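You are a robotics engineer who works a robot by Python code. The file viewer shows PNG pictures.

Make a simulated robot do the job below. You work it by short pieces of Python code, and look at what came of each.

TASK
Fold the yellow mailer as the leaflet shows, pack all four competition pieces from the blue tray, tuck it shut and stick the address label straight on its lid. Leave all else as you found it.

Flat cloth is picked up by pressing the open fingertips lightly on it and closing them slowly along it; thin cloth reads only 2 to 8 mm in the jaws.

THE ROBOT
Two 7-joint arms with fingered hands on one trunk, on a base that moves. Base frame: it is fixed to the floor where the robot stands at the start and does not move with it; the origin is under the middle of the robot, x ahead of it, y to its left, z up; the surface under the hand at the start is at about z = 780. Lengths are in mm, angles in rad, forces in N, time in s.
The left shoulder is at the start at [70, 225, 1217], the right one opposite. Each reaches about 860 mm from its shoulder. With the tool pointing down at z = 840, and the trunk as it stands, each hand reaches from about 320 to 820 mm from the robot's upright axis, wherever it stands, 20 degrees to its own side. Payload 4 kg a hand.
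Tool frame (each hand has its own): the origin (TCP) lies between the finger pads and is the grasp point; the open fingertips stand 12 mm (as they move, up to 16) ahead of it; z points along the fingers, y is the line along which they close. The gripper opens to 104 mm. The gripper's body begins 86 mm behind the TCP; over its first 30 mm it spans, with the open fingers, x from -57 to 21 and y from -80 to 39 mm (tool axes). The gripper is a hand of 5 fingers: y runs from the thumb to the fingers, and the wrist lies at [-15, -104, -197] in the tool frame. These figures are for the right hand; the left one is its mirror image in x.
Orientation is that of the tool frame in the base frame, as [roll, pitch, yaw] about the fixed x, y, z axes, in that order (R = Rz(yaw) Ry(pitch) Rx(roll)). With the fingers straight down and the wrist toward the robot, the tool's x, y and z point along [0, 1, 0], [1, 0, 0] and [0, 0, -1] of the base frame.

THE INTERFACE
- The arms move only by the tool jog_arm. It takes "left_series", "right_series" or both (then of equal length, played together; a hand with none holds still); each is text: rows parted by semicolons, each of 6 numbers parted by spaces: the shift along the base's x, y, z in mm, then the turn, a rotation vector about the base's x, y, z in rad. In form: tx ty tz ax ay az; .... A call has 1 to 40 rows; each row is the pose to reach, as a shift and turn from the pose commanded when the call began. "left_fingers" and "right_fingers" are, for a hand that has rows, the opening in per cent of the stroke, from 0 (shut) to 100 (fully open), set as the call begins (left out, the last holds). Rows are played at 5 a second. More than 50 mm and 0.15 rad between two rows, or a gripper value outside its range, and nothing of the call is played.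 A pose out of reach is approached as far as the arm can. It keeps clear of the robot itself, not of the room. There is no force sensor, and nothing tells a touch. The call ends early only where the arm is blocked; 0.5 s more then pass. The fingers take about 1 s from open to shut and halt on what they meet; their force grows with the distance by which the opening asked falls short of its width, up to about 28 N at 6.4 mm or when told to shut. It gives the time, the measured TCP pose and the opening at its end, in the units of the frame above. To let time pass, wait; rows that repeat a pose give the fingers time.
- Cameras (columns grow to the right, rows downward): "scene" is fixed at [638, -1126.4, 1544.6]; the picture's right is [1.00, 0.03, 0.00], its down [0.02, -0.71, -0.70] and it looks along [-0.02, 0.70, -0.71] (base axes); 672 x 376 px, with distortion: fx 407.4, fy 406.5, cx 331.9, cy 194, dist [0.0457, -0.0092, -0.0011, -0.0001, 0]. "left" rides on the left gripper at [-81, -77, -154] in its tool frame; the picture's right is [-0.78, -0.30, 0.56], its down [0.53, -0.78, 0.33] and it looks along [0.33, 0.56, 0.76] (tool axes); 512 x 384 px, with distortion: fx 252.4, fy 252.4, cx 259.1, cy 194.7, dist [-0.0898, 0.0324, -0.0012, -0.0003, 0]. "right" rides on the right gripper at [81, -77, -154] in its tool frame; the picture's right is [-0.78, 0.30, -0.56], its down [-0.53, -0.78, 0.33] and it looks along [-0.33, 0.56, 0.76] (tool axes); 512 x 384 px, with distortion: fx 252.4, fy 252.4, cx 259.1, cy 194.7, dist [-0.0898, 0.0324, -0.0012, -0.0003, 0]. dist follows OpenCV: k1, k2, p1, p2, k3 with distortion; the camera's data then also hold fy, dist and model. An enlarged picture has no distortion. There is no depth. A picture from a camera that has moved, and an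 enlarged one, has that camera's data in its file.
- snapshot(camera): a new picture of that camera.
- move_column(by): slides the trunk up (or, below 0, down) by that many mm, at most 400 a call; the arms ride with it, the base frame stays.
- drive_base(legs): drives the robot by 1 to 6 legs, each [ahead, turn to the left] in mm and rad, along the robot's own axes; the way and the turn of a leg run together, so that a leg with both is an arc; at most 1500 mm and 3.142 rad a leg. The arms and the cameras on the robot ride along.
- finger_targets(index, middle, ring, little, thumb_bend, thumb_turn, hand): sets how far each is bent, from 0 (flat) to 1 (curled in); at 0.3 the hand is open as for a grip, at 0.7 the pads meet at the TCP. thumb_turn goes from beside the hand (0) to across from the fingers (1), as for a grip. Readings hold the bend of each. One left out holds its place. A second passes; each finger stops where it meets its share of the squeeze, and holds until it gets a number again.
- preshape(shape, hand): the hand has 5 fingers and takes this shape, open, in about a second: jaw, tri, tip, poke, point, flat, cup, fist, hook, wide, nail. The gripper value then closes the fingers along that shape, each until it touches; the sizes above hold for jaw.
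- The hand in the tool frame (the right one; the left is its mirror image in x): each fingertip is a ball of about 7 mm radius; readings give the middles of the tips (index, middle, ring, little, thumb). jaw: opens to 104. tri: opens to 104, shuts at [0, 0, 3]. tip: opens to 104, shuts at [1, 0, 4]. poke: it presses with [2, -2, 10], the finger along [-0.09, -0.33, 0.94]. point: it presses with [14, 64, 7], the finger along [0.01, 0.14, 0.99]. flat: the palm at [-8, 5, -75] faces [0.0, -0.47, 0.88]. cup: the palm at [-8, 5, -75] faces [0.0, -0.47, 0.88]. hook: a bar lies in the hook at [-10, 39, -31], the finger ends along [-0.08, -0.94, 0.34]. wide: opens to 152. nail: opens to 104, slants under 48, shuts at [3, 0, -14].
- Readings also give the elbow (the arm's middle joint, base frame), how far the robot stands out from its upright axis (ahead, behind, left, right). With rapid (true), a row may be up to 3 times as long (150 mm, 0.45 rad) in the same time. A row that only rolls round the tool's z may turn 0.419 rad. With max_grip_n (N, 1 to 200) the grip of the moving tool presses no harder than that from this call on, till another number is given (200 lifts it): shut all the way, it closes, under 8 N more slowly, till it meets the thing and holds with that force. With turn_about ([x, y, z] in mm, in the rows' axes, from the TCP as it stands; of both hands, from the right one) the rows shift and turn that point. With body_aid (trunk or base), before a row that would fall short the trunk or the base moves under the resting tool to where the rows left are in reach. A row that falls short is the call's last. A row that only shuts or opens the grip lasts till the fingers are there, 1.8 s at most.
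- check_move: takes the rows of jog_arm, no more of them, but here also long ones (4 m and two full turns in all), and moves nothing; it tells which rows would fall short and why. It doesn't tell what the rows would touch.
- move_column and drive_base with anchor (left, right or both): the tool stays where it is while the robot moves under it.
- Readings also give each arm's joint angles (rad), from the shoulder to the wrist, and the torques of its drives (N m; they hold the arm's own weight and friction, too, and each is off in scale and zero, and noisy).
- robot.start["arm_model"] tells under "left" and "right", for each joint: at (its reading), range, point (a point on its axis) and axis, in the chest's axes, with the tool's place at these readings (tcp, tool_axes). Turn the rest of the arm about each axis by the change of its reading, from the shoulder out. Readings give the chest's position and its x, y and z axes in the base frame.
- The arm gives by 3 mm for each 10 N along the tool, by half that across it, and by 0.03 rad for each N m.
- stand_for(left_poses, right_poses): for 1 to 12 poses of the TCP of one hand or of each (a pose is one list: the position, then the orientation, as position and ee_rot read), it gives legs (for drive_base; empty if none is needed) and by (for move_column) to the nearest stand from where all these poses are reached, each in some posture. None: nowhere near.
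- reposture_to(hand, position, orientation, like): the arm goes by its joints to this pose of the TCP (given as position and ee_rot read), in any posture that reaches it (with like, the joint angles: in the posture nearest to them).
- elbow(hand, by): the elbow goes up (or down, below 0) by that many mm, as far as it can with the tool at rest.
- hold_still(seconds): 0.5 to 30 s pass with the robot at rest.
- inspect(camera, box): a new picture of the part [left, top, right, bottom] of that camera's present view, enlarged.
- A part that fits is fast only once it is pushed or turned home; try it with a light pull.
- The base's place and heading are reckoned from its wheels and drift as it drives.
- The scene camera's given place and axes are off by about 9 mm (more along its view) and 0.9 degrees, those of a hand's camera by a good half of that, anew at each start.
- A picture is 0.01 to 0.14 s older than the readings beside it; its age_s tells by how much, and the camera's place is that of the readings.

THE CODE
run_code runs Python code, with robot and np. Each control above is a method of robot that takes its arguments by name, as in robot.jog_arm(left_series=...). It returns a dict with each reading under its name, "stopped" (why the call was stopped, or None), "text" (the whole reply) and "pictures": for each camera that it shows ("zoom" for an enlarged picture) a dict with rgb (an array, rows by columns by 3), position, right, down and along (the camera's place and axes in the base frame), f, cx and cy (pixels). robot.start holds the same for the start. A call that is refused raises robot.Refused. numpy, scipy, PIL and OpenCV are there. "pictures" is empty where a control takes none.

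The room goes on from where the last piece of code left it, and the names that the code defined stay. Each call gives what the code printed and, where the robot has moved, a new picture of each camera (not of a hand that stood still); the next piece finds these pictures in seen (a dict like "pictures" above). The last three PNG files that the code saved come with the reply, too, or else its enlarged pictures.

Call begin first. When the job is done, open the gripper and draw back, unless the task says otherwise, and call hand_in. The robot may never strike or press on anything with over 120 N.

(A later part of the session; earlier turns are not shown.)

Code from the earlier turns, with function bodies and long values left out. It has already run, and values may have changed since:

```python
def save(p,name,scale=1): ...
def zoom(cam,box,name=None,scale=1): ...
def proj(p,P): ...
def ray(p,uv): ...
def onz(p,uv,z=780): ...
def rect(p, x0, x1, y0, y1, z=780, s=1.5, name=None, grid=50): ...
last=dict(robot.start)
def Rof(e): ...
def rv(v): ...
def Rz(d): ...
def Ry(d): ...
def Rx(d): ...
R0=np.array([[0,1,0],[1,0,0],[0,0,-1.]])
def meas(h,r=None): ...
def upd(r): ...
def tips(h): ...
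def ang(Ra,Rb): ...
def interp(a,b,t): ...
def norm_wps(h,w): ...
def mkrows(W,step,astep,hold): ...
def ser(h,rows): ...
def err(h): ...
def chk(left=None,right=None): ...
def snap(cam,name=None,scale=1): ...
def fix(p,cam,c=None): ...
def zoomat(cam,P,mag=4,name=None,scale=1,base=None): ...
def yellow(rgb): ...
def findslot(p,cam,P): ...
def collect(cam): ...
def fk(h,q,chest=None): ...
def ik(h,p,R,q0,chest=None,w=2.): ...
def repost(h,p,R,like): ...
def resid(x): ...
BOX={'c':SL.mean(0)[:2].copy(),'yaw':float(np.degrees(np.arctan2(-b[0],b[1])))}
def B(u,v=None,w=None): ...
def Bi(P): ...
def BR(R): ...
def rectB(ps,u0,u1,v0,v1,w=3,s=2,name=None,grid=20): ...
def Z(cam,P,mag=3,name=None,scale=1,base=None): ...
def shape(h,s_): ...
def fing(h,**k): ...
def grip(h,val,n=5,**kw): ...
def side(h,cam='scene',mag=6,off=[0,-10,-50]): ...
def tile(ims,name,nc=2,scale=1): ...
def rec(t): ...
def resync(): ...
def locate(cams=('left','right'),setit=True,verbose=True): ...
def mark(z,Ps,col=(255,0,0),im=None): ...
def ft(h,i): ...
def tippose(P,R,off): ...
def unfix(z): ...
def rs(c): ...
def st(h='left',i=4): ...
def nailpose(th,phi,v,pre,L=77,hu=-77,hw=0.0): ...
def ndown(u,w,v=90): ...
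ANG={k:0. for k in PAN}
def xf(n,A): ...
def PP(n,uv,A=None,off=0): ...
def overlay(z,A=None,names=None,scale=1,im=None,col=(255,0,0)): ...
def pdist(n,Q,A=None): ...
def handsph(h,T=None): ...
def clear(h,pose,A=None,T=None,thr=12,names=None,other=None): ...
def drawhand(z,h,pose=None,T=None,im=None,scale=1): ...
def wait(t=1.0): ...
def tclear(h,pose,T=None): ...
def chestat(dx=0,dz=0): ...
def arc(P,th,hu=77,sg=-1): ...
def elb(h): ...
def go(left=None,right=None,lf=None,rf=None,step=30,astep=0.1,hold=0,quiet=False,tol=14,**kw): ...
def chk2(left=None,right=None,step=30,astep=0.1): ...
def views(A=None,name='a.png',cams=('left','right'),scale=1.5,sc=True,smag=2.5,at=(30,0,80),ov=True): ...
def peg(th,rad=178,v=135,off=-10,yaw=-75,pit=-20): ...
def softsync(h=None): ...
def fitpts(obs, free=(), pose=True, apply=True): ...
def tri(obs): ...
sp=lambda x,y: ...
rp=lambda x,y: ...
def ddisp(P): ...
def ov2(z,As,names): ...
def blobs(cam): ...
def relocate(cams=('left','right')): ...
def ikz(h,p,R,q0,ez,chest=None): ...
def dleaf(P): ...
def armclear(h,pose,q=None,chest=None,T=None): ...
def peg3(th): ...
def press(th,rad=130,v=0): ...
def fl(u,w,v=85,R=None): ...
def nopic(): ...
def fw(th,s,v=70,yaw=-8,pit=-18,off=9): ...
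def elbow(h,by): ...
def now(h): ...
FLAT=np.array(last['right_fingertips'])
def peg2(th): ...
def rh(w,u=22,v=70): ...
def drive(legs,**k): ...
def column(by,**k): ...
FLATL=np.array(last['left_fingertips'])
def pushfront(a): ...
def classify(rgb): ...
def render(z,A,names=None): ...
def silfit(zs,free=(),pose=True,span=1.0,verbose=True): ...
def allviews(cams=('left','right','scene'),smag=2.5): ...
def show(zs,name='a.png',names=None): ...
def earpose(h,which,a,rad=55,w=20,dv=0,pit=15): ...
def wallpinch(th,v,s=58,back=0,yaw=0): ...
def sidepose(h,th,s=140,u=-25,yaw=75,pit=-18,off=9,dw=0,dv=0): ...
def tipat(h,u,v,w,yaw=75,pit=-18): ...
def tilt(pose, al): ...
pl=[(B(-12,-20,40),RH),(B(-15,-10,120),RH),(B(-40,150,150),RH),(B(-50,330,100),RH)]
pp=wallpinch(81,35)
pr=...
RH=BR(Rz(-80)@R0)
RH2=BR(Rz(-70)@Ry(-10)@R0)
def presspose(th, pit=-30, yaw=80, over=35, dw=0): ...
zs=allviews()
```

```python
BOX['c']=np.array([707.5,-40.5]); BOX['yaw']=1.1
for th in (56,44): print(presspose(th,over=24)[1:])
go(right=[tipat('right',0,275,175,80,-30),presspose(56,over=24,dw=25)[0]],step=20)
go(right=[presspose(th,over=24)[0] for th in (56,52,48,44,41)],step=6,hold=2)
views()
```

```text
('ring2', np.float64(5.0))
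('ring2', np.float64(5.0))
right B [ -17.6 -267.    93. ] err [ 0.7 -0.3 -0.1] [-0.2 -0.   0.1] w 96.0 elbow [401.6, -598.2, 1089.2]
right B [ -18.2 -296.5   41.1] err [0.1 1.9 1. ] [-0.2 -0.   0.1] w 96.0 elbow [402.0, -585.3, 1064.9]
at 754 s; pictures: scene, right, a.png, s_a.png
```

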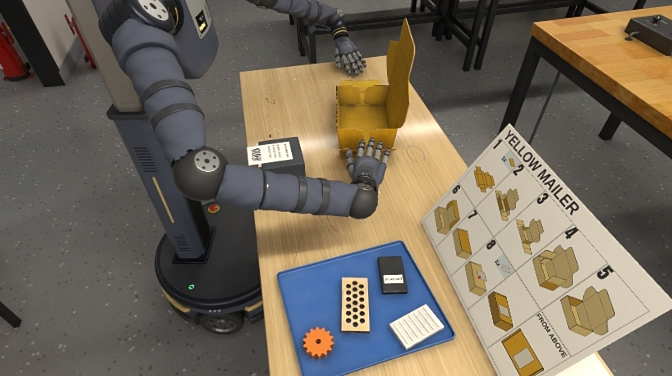

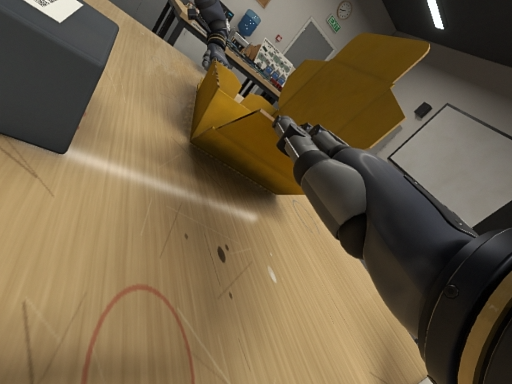

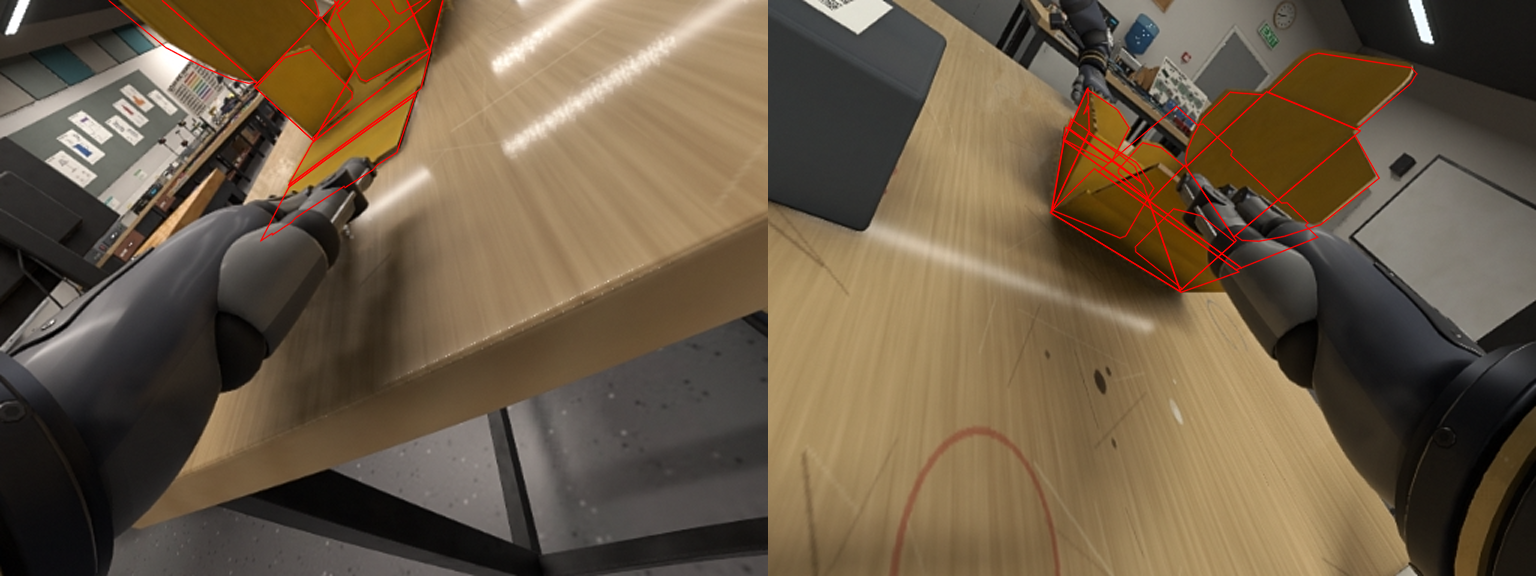

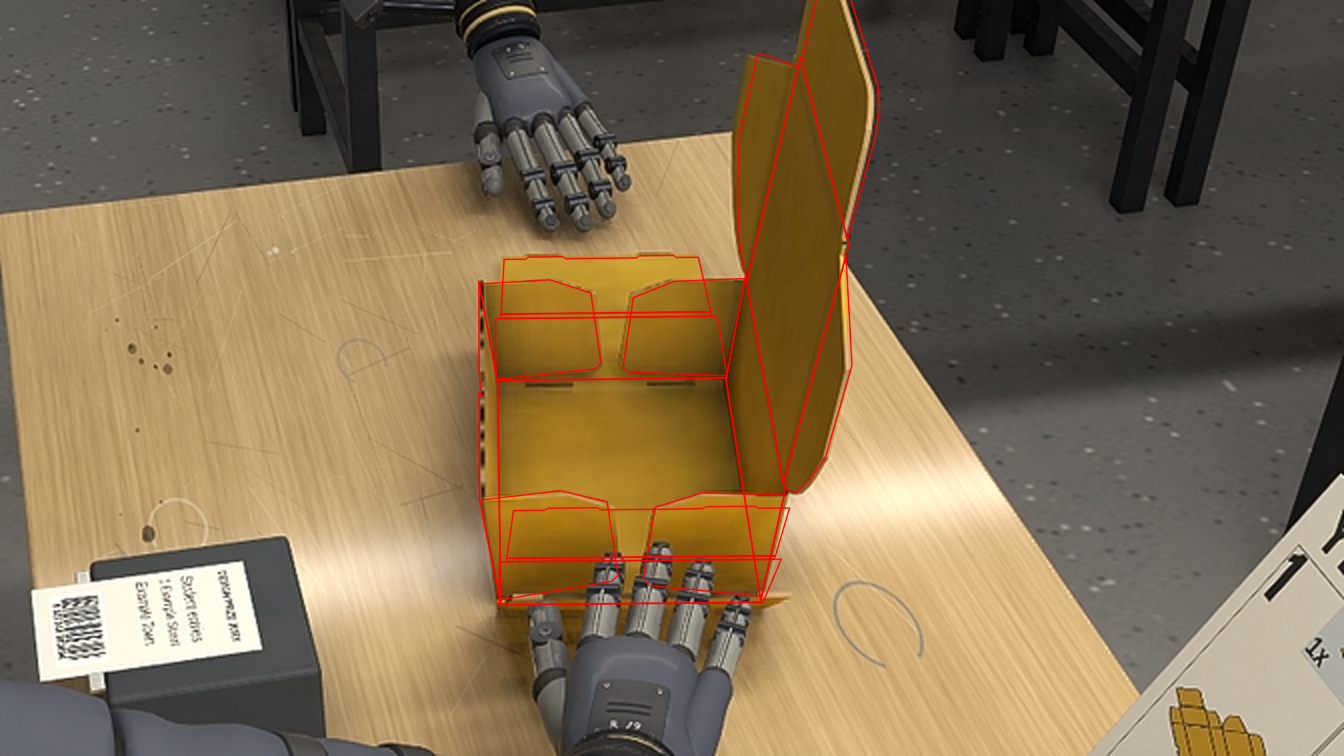

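```python
go(right=[presspose(th,over=24)[0] for th in (37,33,29,26)],step=6,hold=2)
views()
```

```text
right B [ -18.4 -321.8    7.3] err [-0.1 -0.1  1.5] [-0.2 -0.1  0. ] w 96.0 elbow [404.2, -573.4, 1045.2]
at 756 s; pictures: scene, right, a.png, s_a.png
```

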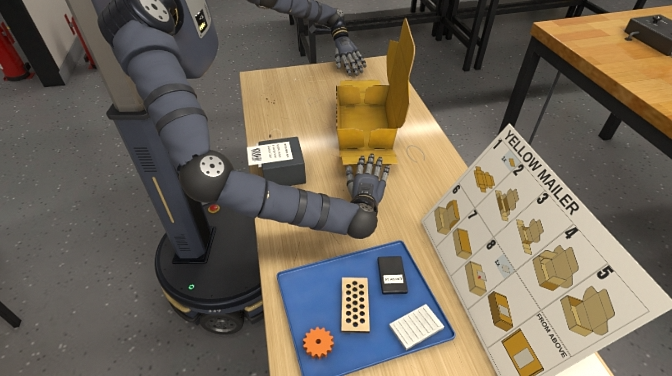

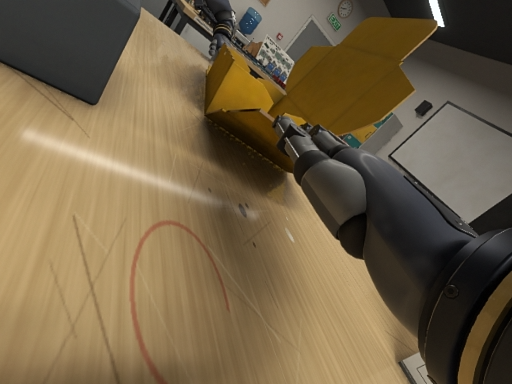

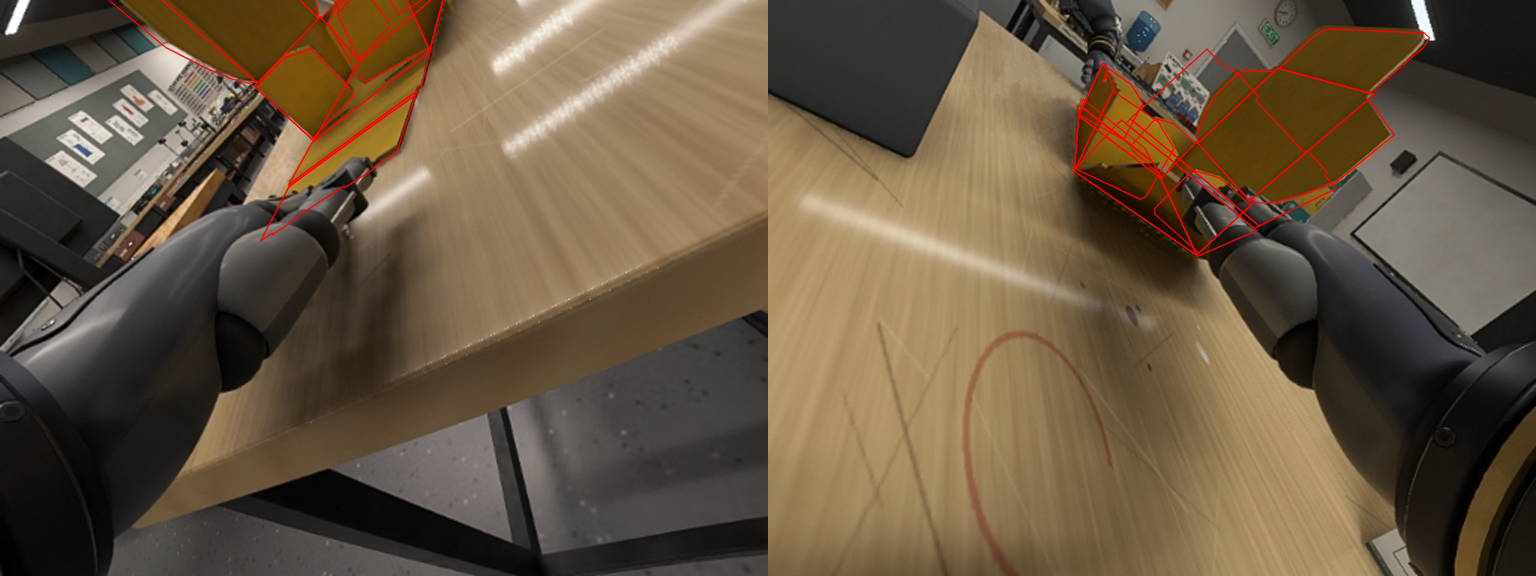

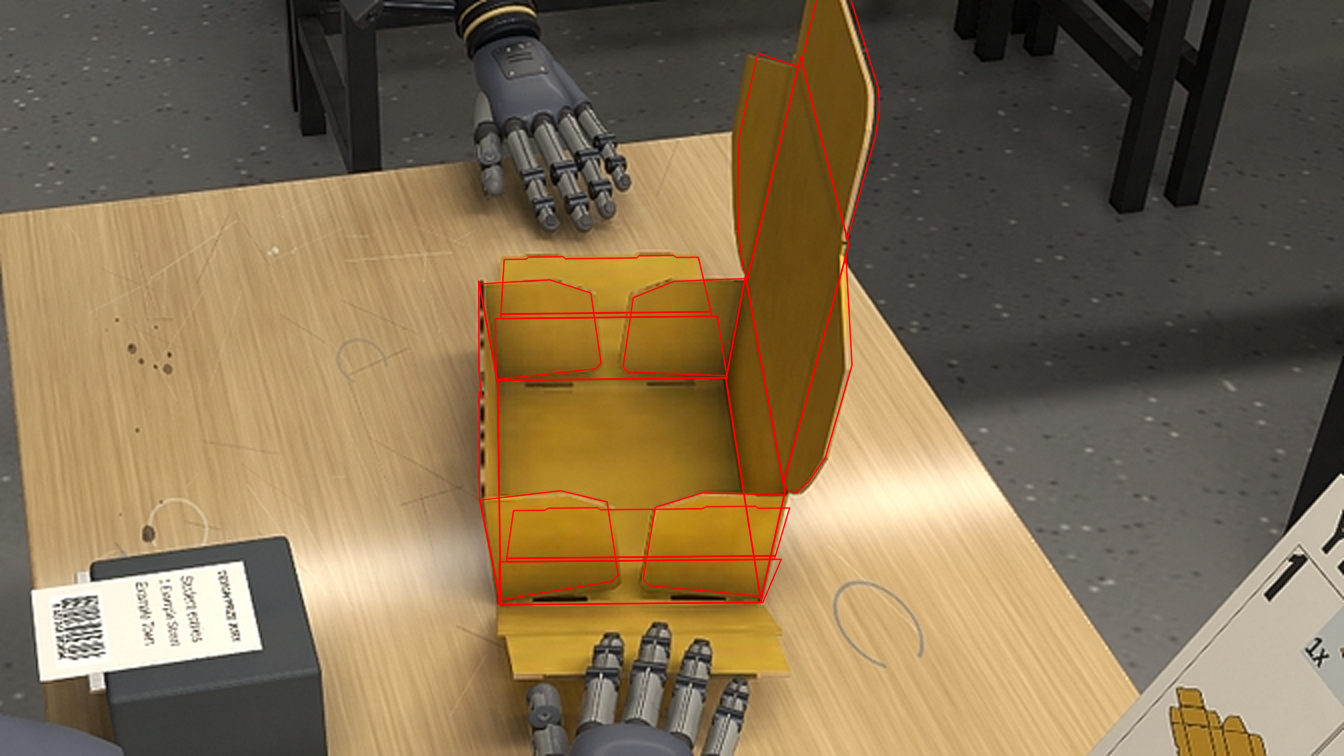

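```python
go(right=[presspose(th,over=24)[0] for th in (33,41,50,56)]+[presspose(56,over=24,dw=45)[0]],step=12,hold=1)
shape('right','tri')
def earpinch(h,u=-54,w=58,yaw=88,v=117.5):
    sv=1 if h=='left' else -1
    return (B(u,sv*v,w),BR(Rz(-sv*yaw)@R0))
print(chk2(right=[(B(-40,-230,170),BR(Rz(85)@Ry(-10)@R0)),earpinch('right',w=130),earpinch('right'),tilt(earpinch('right'),16)]))
go(right=[(B(-40,-230,170),BR(Rz(85)@Ry(-10)@R0)),earpinch('right',w=120)],rf=35,step=20,hold=1)
ANG['sideR']=45
zs=allviews(); show(zs)
print(clear('right',earpinch('right')),'|',armclear('right',earpinch('right')))
```

```text
right B [ -18.7 -266.6  112.8] err [-0.4  0.1 -0.3] [-0.2 -0.   0.1] w 96.0 elbow [396.8, -602.7, 1087.9]
every row is in reach
right B [ -55.2 -116.4  120.9] err [-1.3  1.1  0.9] [-0.   0.  -0.2] w 37.6 elbow [503.2, -526.3, 1118.2]
feR:ring1 11- | ik 0 q4 1.67 q6 -0.88 elbow [ 498. -517. 1092.] disp: hand 122 fore 157 leaf 261
at 763 s; pictures: scene, right, a.png, s_a.png
```

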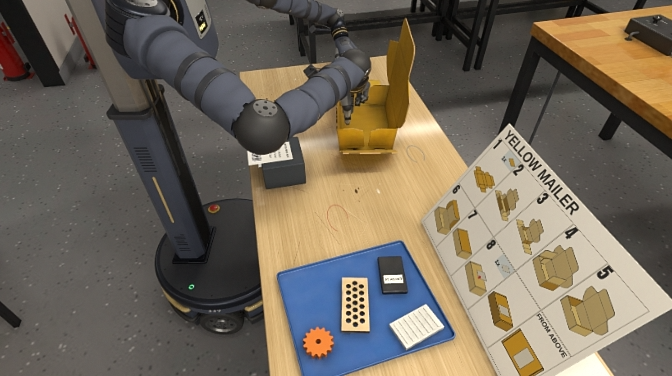

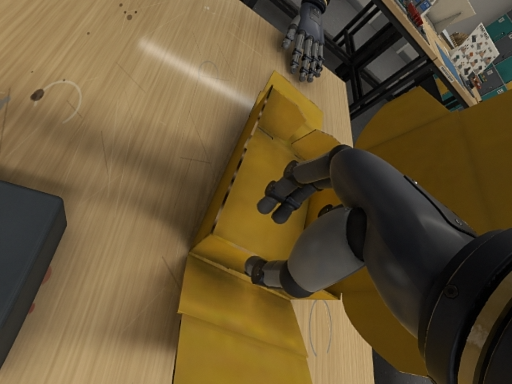

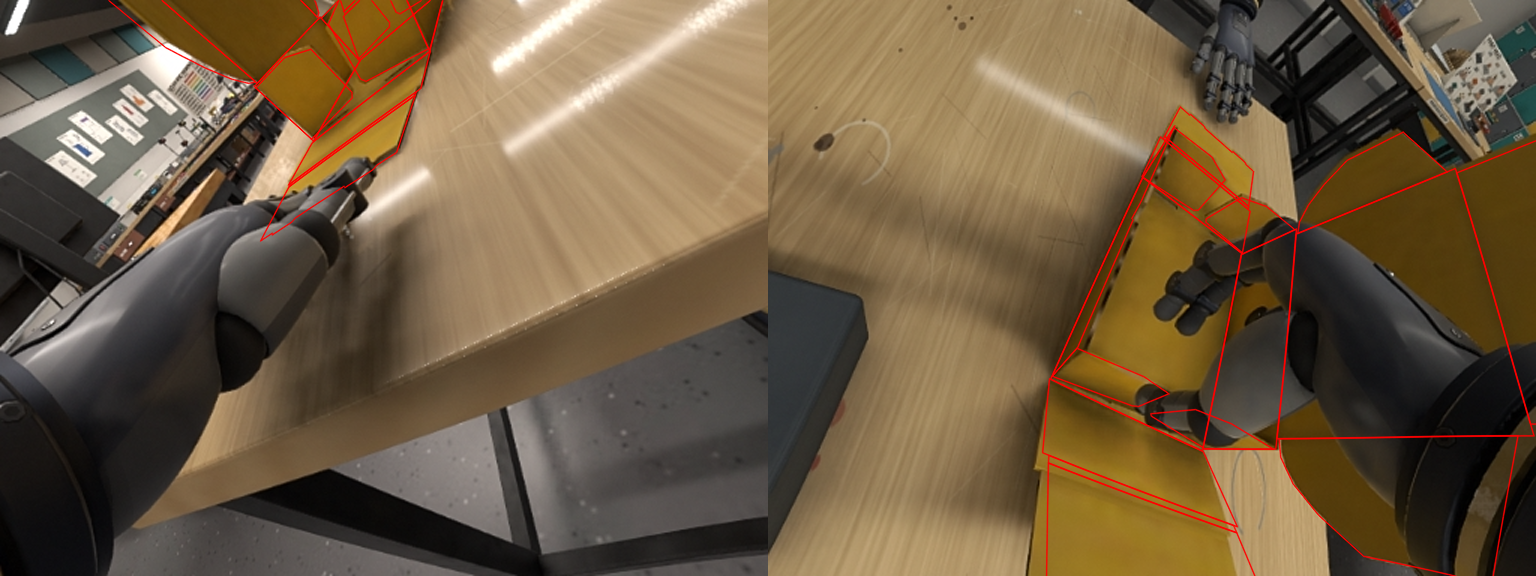

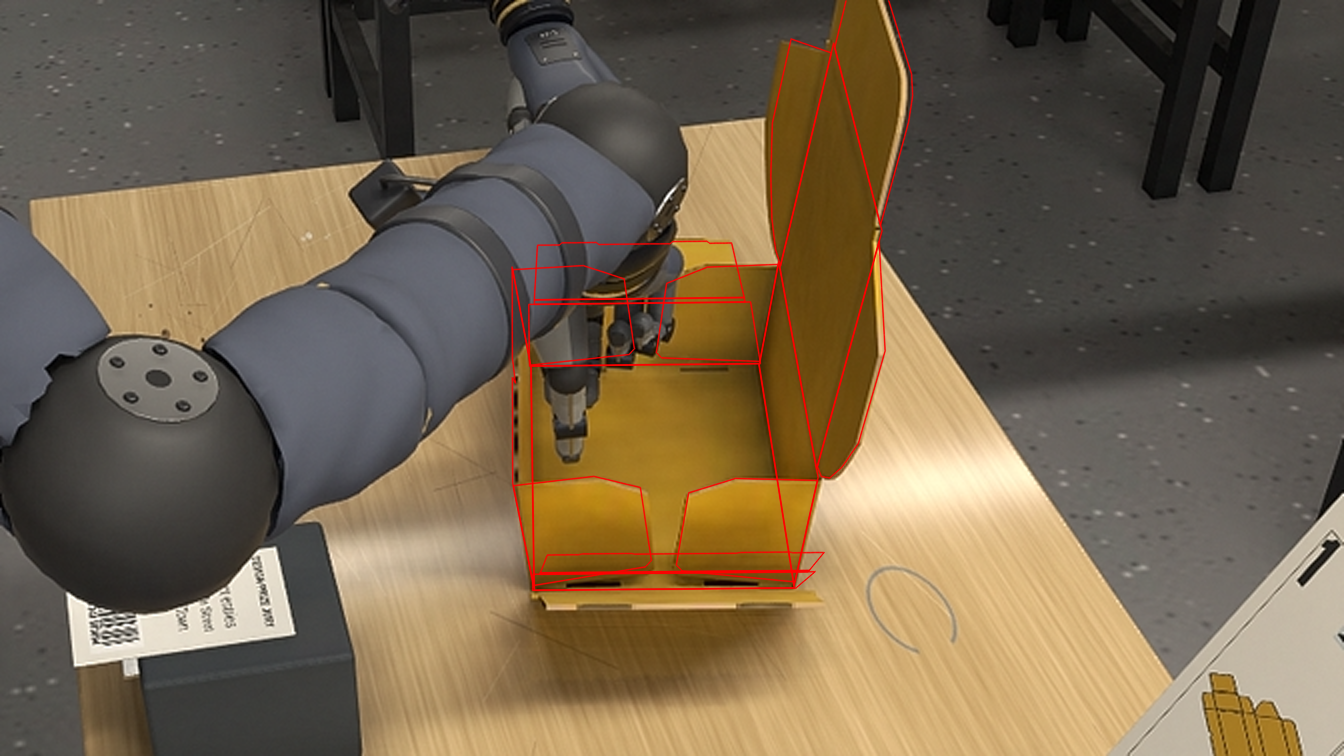

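```python
ANG['sideR']=36
pp=earpinch('right',w=60)
go(right=[pp],step=12,hold=1)
grip('right',0,n=7,max_grip_n=18); print('w',last['right_width'])
go(right=[tilt(pp,a) for a in (3,6,9,12,16)],step=8,hold=2)
views(ov=False)
```

```text
right B [ -53.7 -116.    60.9] err [0.2 1.5 0.9] [-0.   0.  -0.2] w 37.6 elbow [495.3, -517.6, 1093.0]
w 0.7
right B [ -33.5 -117.6   94.2] err [-1.1 -0.1  0.4] [-0.  -0.4 -0.2] w 0.3 elbow [522.5, -479.9, 1101.5]
at 769 s; pictures: scene, right, a.png, s_a.png
```

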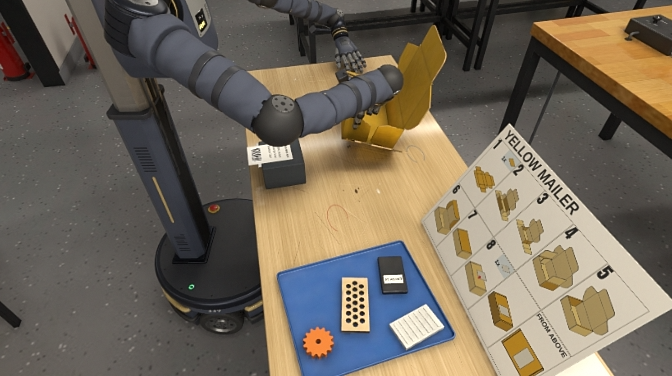

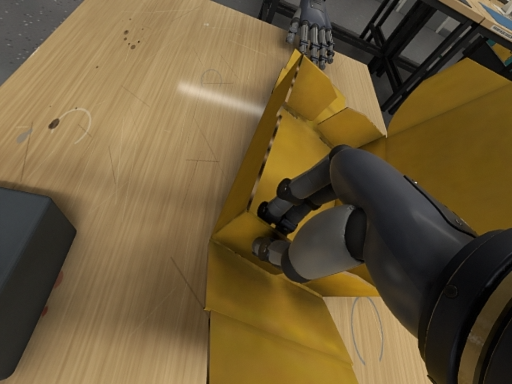

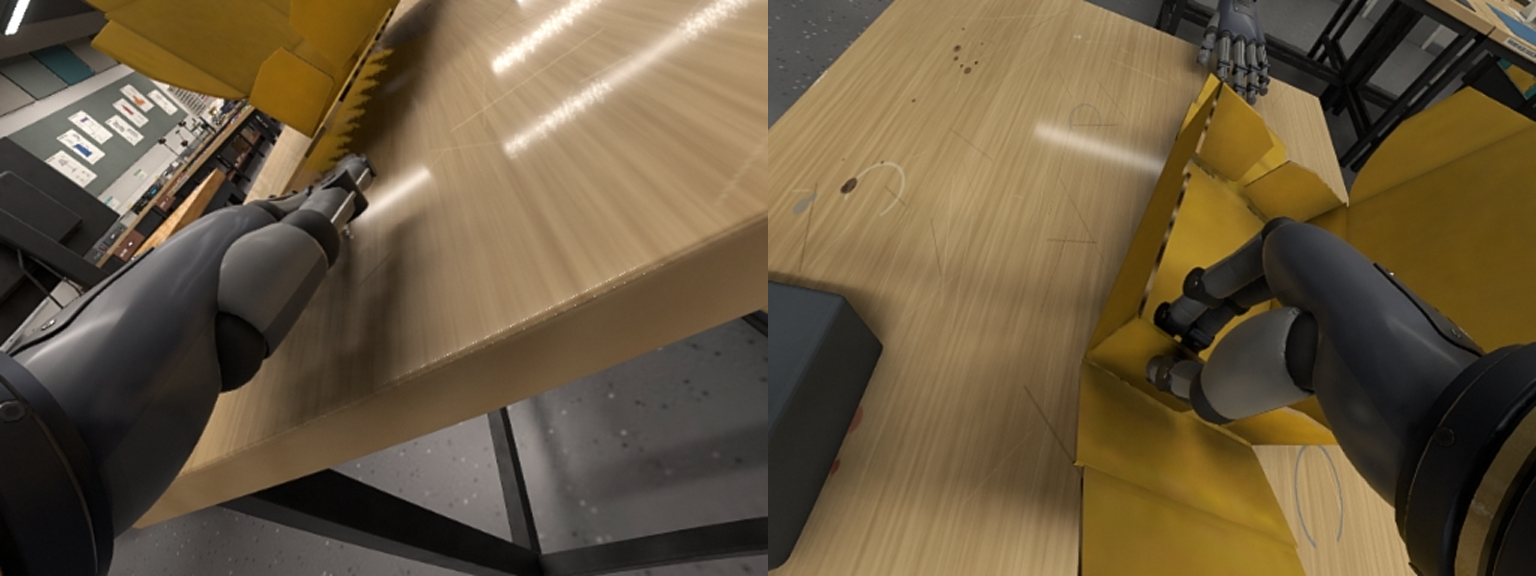

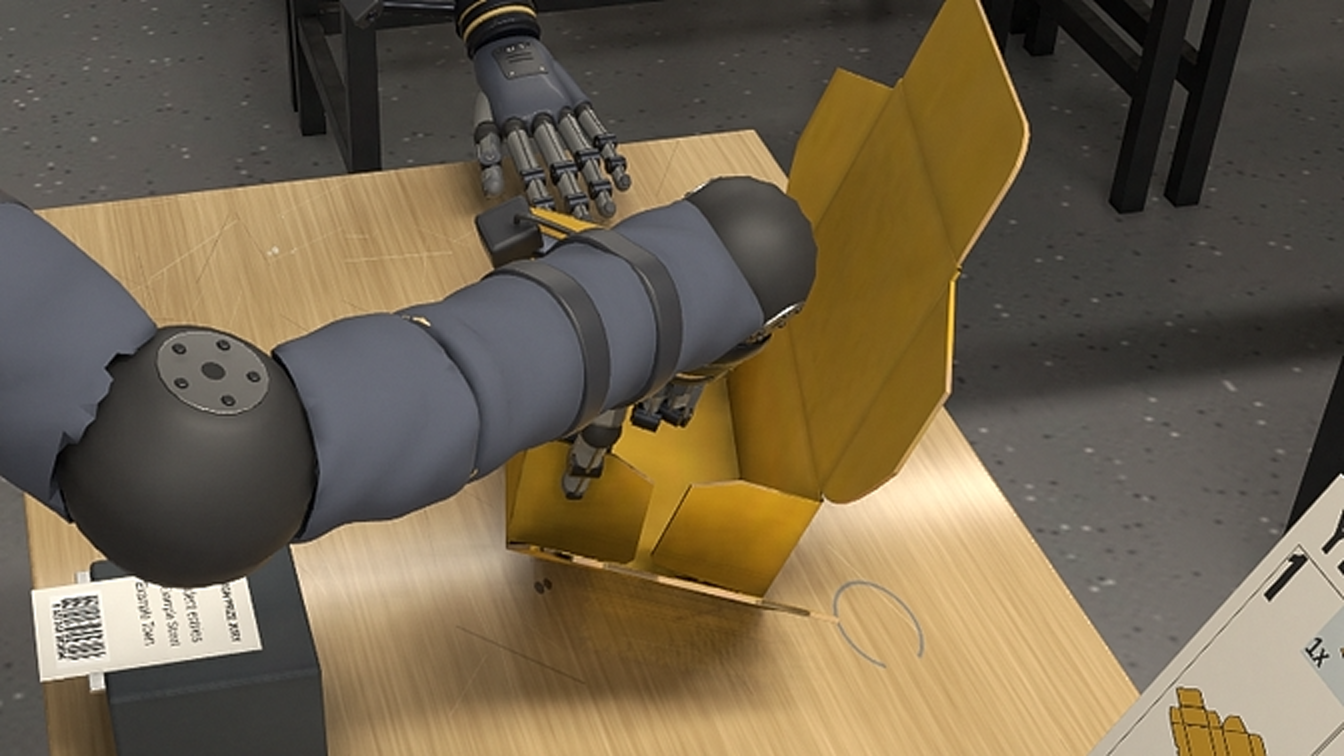

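```python
go(left=[tipat('left',-32,302,14,70),tipat('left',-32,262,13,70)],step=8,hold=1)
print(Bi(tips('left')))
pp=earpinch('right',w=60)
go(right=[tilt(pp,a) for a in (12,9,6,3,0.5)],step=8,hold=1)
grip('right',35,n=5)
go(right=[earpinch('right',w=125)],step=15)
shape('right','jaw'); grip('right',100,n=4)
ANG['sideL']=9
views()
```

```text
left B [-73.8 348.3 -38.5] err [ 1.   1.2 -0.4] [-0.   0.  -0.2] w 0.0 elbow [313.5, 382.5, 1036.5]
[[-55.5 266.9   8.6]
 [-32.1 262.6  12.6]
 [-13.7 280.2  15.1]
 [ -1.7 309.9  18.8]
 [-97.6 297.2  23.1]]
right B [ -53.3 -117.5   61.5] err [0.2 0.  0.4] [ 0.1  0.  -0.3] w 0.3 elbow [499.4, -517.9, 1095.6]
right B [ -54.5 -118.4  126.2] err [-0.5 -0.9  1.2] [ 0.3 -0.1 -0.2] w 35.3 elbow [502.9, -524.5, 1127.1]
at 781 s; pictures: scene, right, left, a.png, s_a.png
```

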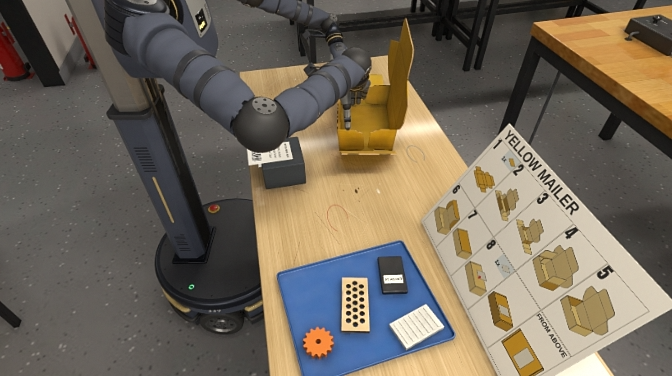

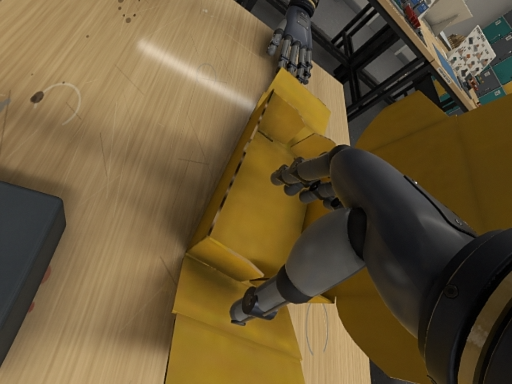

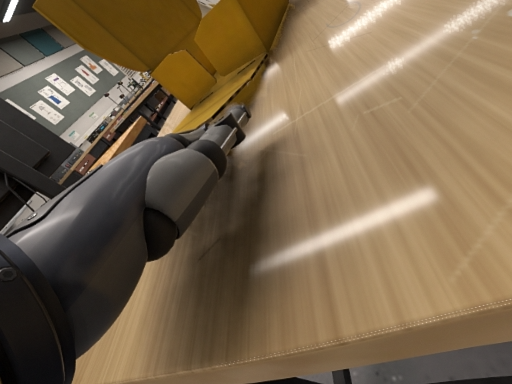

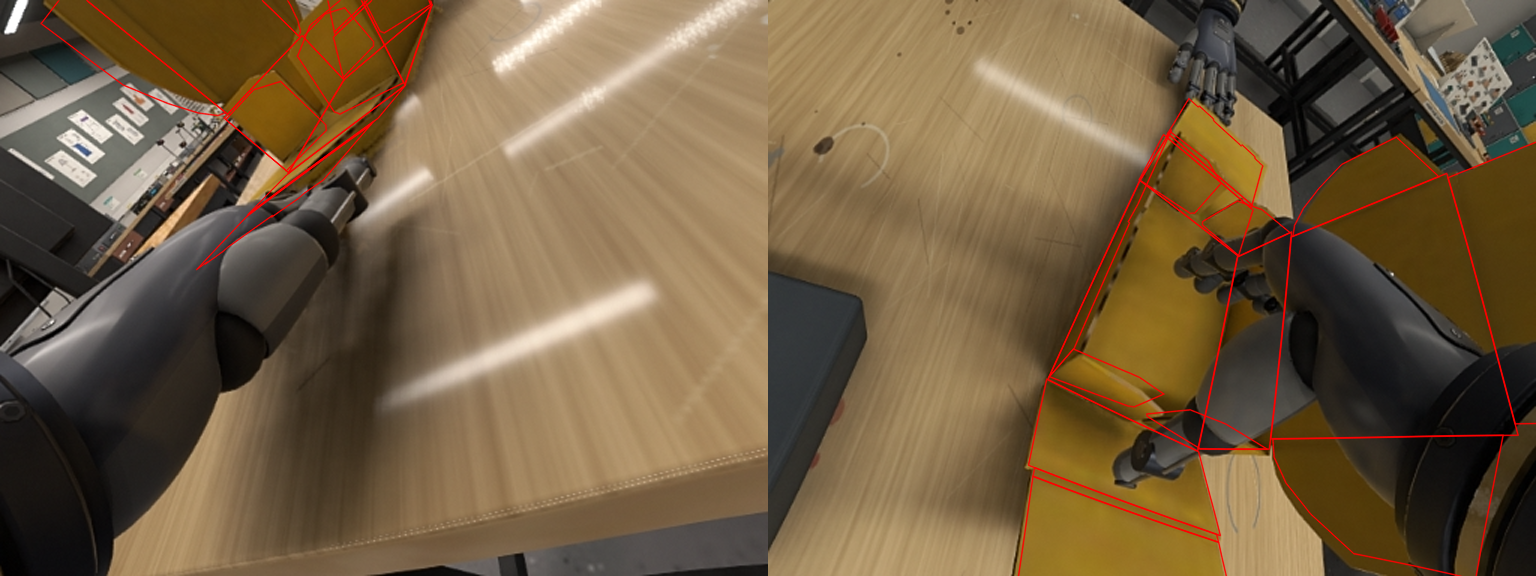

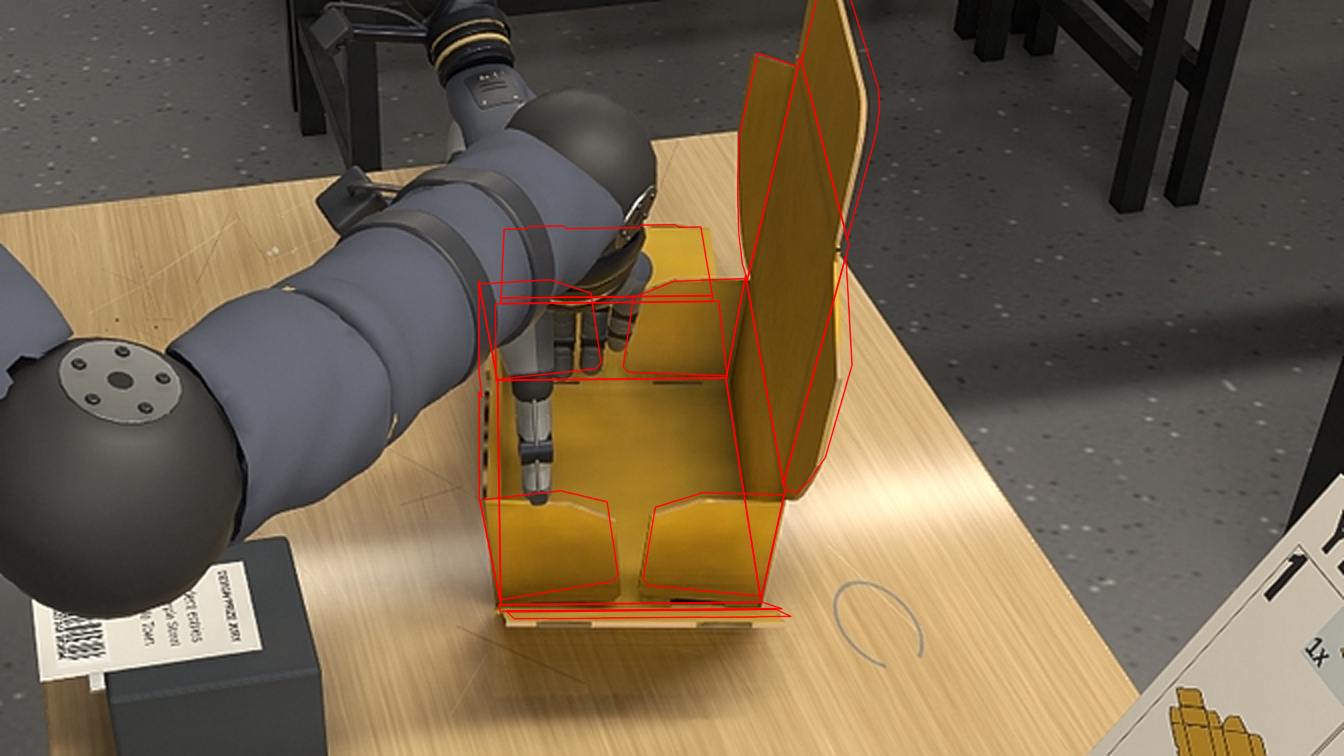

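```python
BOX['c']=np.array([709.,-41.5]); BOX['yaw']=0.0; ANG['feR']=86
JAWR=np.array(last['right_fingertips']); print(JAWR)
RHR=BR(Rz(80)@R0)
pr=[(B(-15,15,115),RHR),(B(-12,18,40),RHR),(B(-12,18,6),RHR)]
for p in pr: print(clear('right',p),armclear('right',p))
print(chk2(right=pr))
go(right=pr[:2],step=20); go(right=pr[2:],step=7,hold=2)
print(chk2(left=[sidepose('left',th,s=137,u=u,yaw=y) for th,u,y in ((9,-30,70),(15,-25,70),(25,-18,72),(35,-12,74),(45,-8,76),(55,-5,78),(65,-3,80),(94,-3,80))]))
views()
```

```text
[[  6.2  57.7   2.4]
 [-10.5  59.2   3.8]
 [-28.5  59.2   0.5]
 [-41.4  53.9 -16.9]
 [  0.  -59.6   1.2]]
 ik 0 q4 1.48 q6 -0.90 elbow [ 555. -411. 1114.] disp: hand 194 fore 202 leaf 320
 ik 0 q4 1.34 q6 -0.79 elbow [ 544. -395. 1077.] disp: hand 153 fore 152 leaf 305
base:middle2 -8+ | table:middle2 -4 ik 0 q4 1.26 q6 -0.74 elbow [ 537. -386. 1061.] disp: hand 131 fore 129 leaf 300
every row is in reach
right B [-12.8  18.3  40.3] err [-0.8  0.3  0.3] [-0.3 -0.   0.2] w 97.9 elbow [545.6, -395.6, 1079.9]
right B [-10.8  17.7  11.4] err [ 1.2 -0.3  5.4] [ 0.8 -0.7  0.1] w 97.4 elbow [537.9, -387.6, 1065.6]
every row is in reach
at 788 s; pictures: scene, right, a.png, s_a.png
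```

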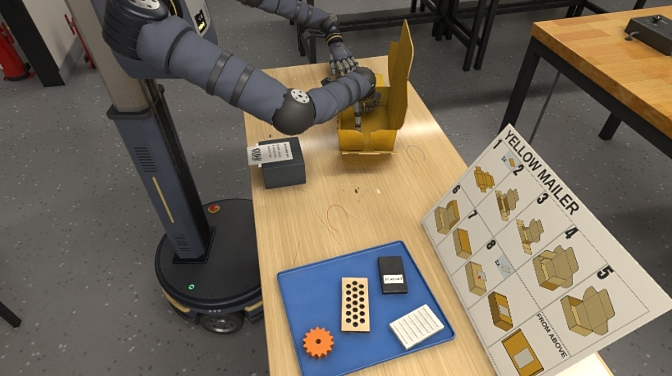

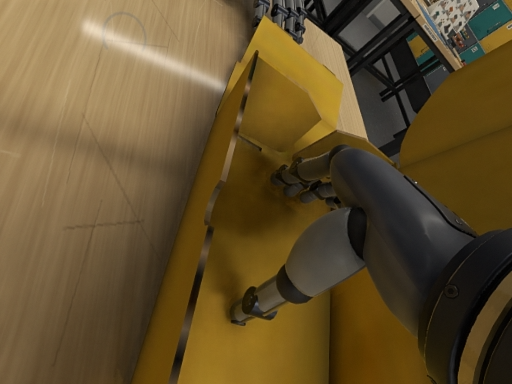

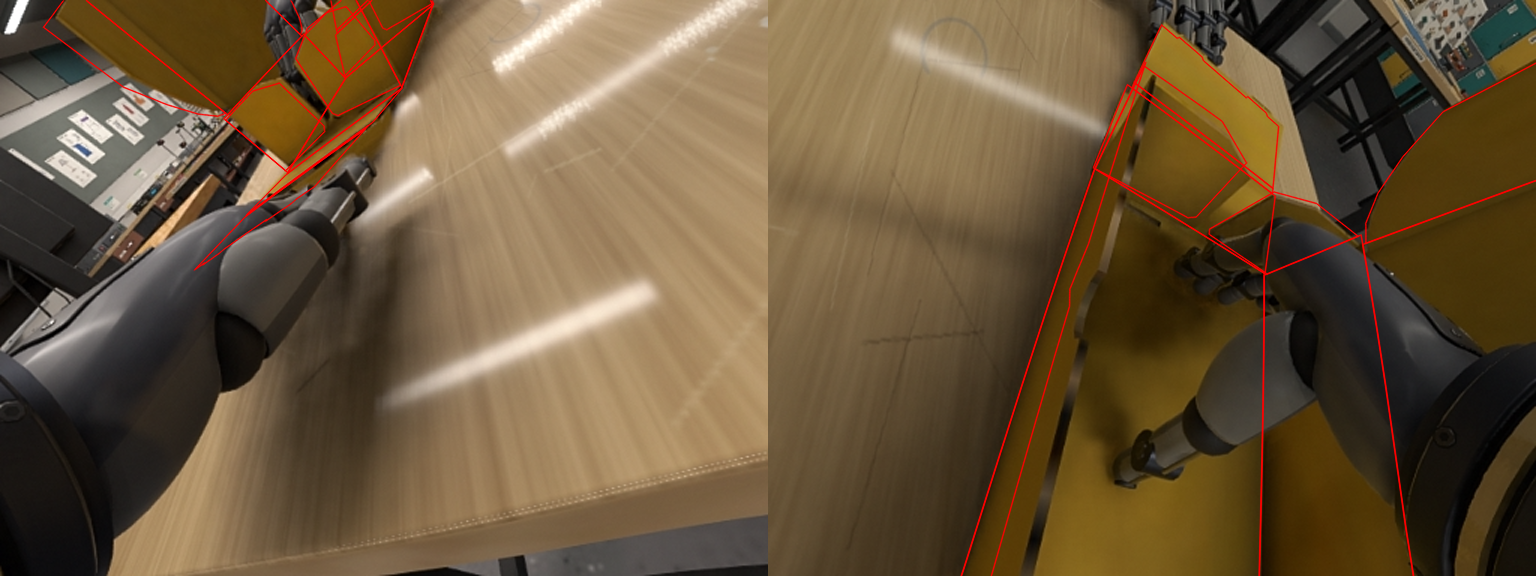

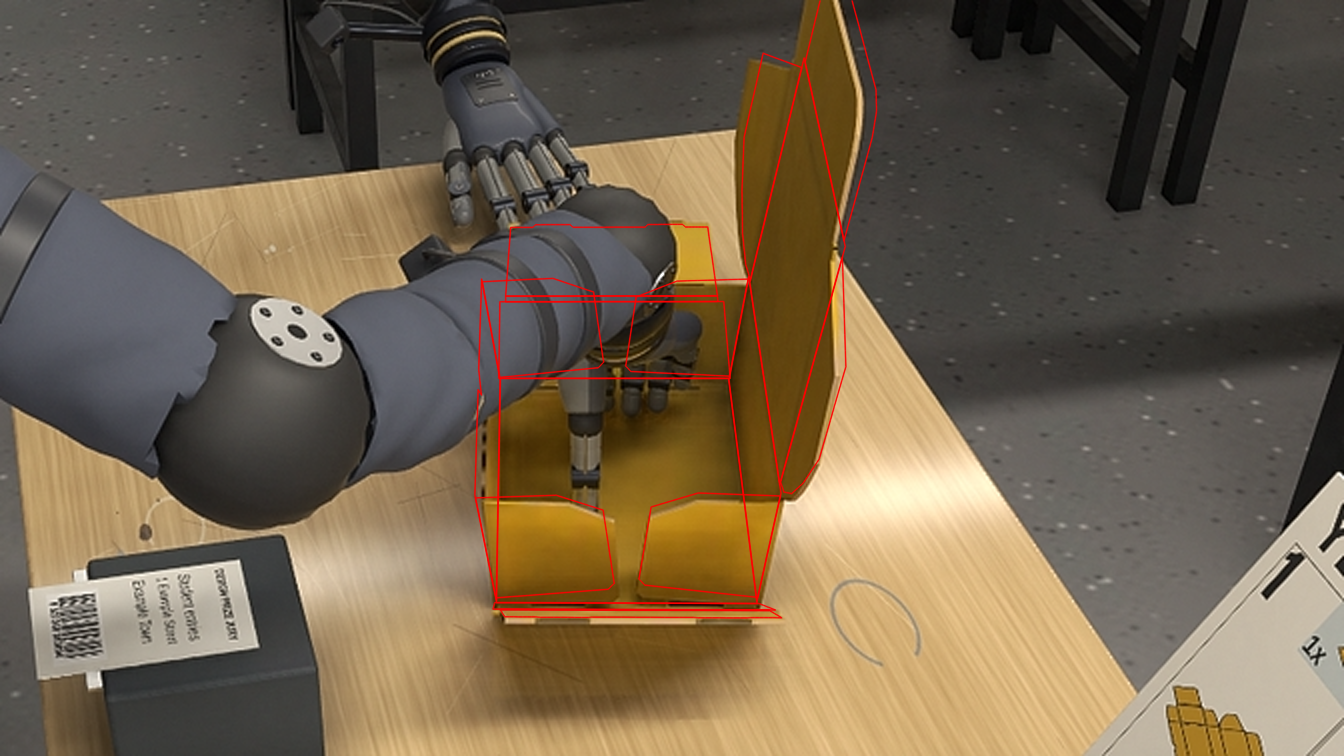

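```python
BOX['c']=np.array([709.,-43.5]); BOX['yaw']=0.3; ANG['front']=85; ANG['lid']=0.5
go(left=[sidepose('left',th,s=137,u=u,yaw=y) for th,u,y in ((10,-30,70),(15,-25,70),(25,-18,72),(35,-12,74),(45,-8,76),(55,-5,78),(65,-3,80),(72,-3,80),(80,-3,80),(87,-3,80),(94,-3,80))],step=9,hold=4)
ANG.update(sideL=89,spL=5,inL=5)
zs=allviews(); show(zs)
go(left=[sidepose('left',th,s=137,u=-3,yaw=78) for th in (85,75,65,55,48)]+[sidepose('left',48,s=137,u=-10,yaw=75,dv=40,dw=20)],step=14,hold=2)
ANG.update(sideL=56,spL=0,inL=0)
zs=allviews(); show(zs,'b.png')
```

```text
left B [-30.6 213.7  87.6] err [-0.1  2.   0.5] [-0.1 -0.2  0.1] w 0.0 elbow [357.4, 383.3, 1059.1]
left B [-44.4 347.9  64.5] err [ 0.9  0.1 -1.1] [-0.2 -0.2 -0.2] w 0.0 elbow [339.5, 394.5, 1069.6]
at 801 s; pictures: scene, right, left, s_a.png, b.png, s_b.png
```

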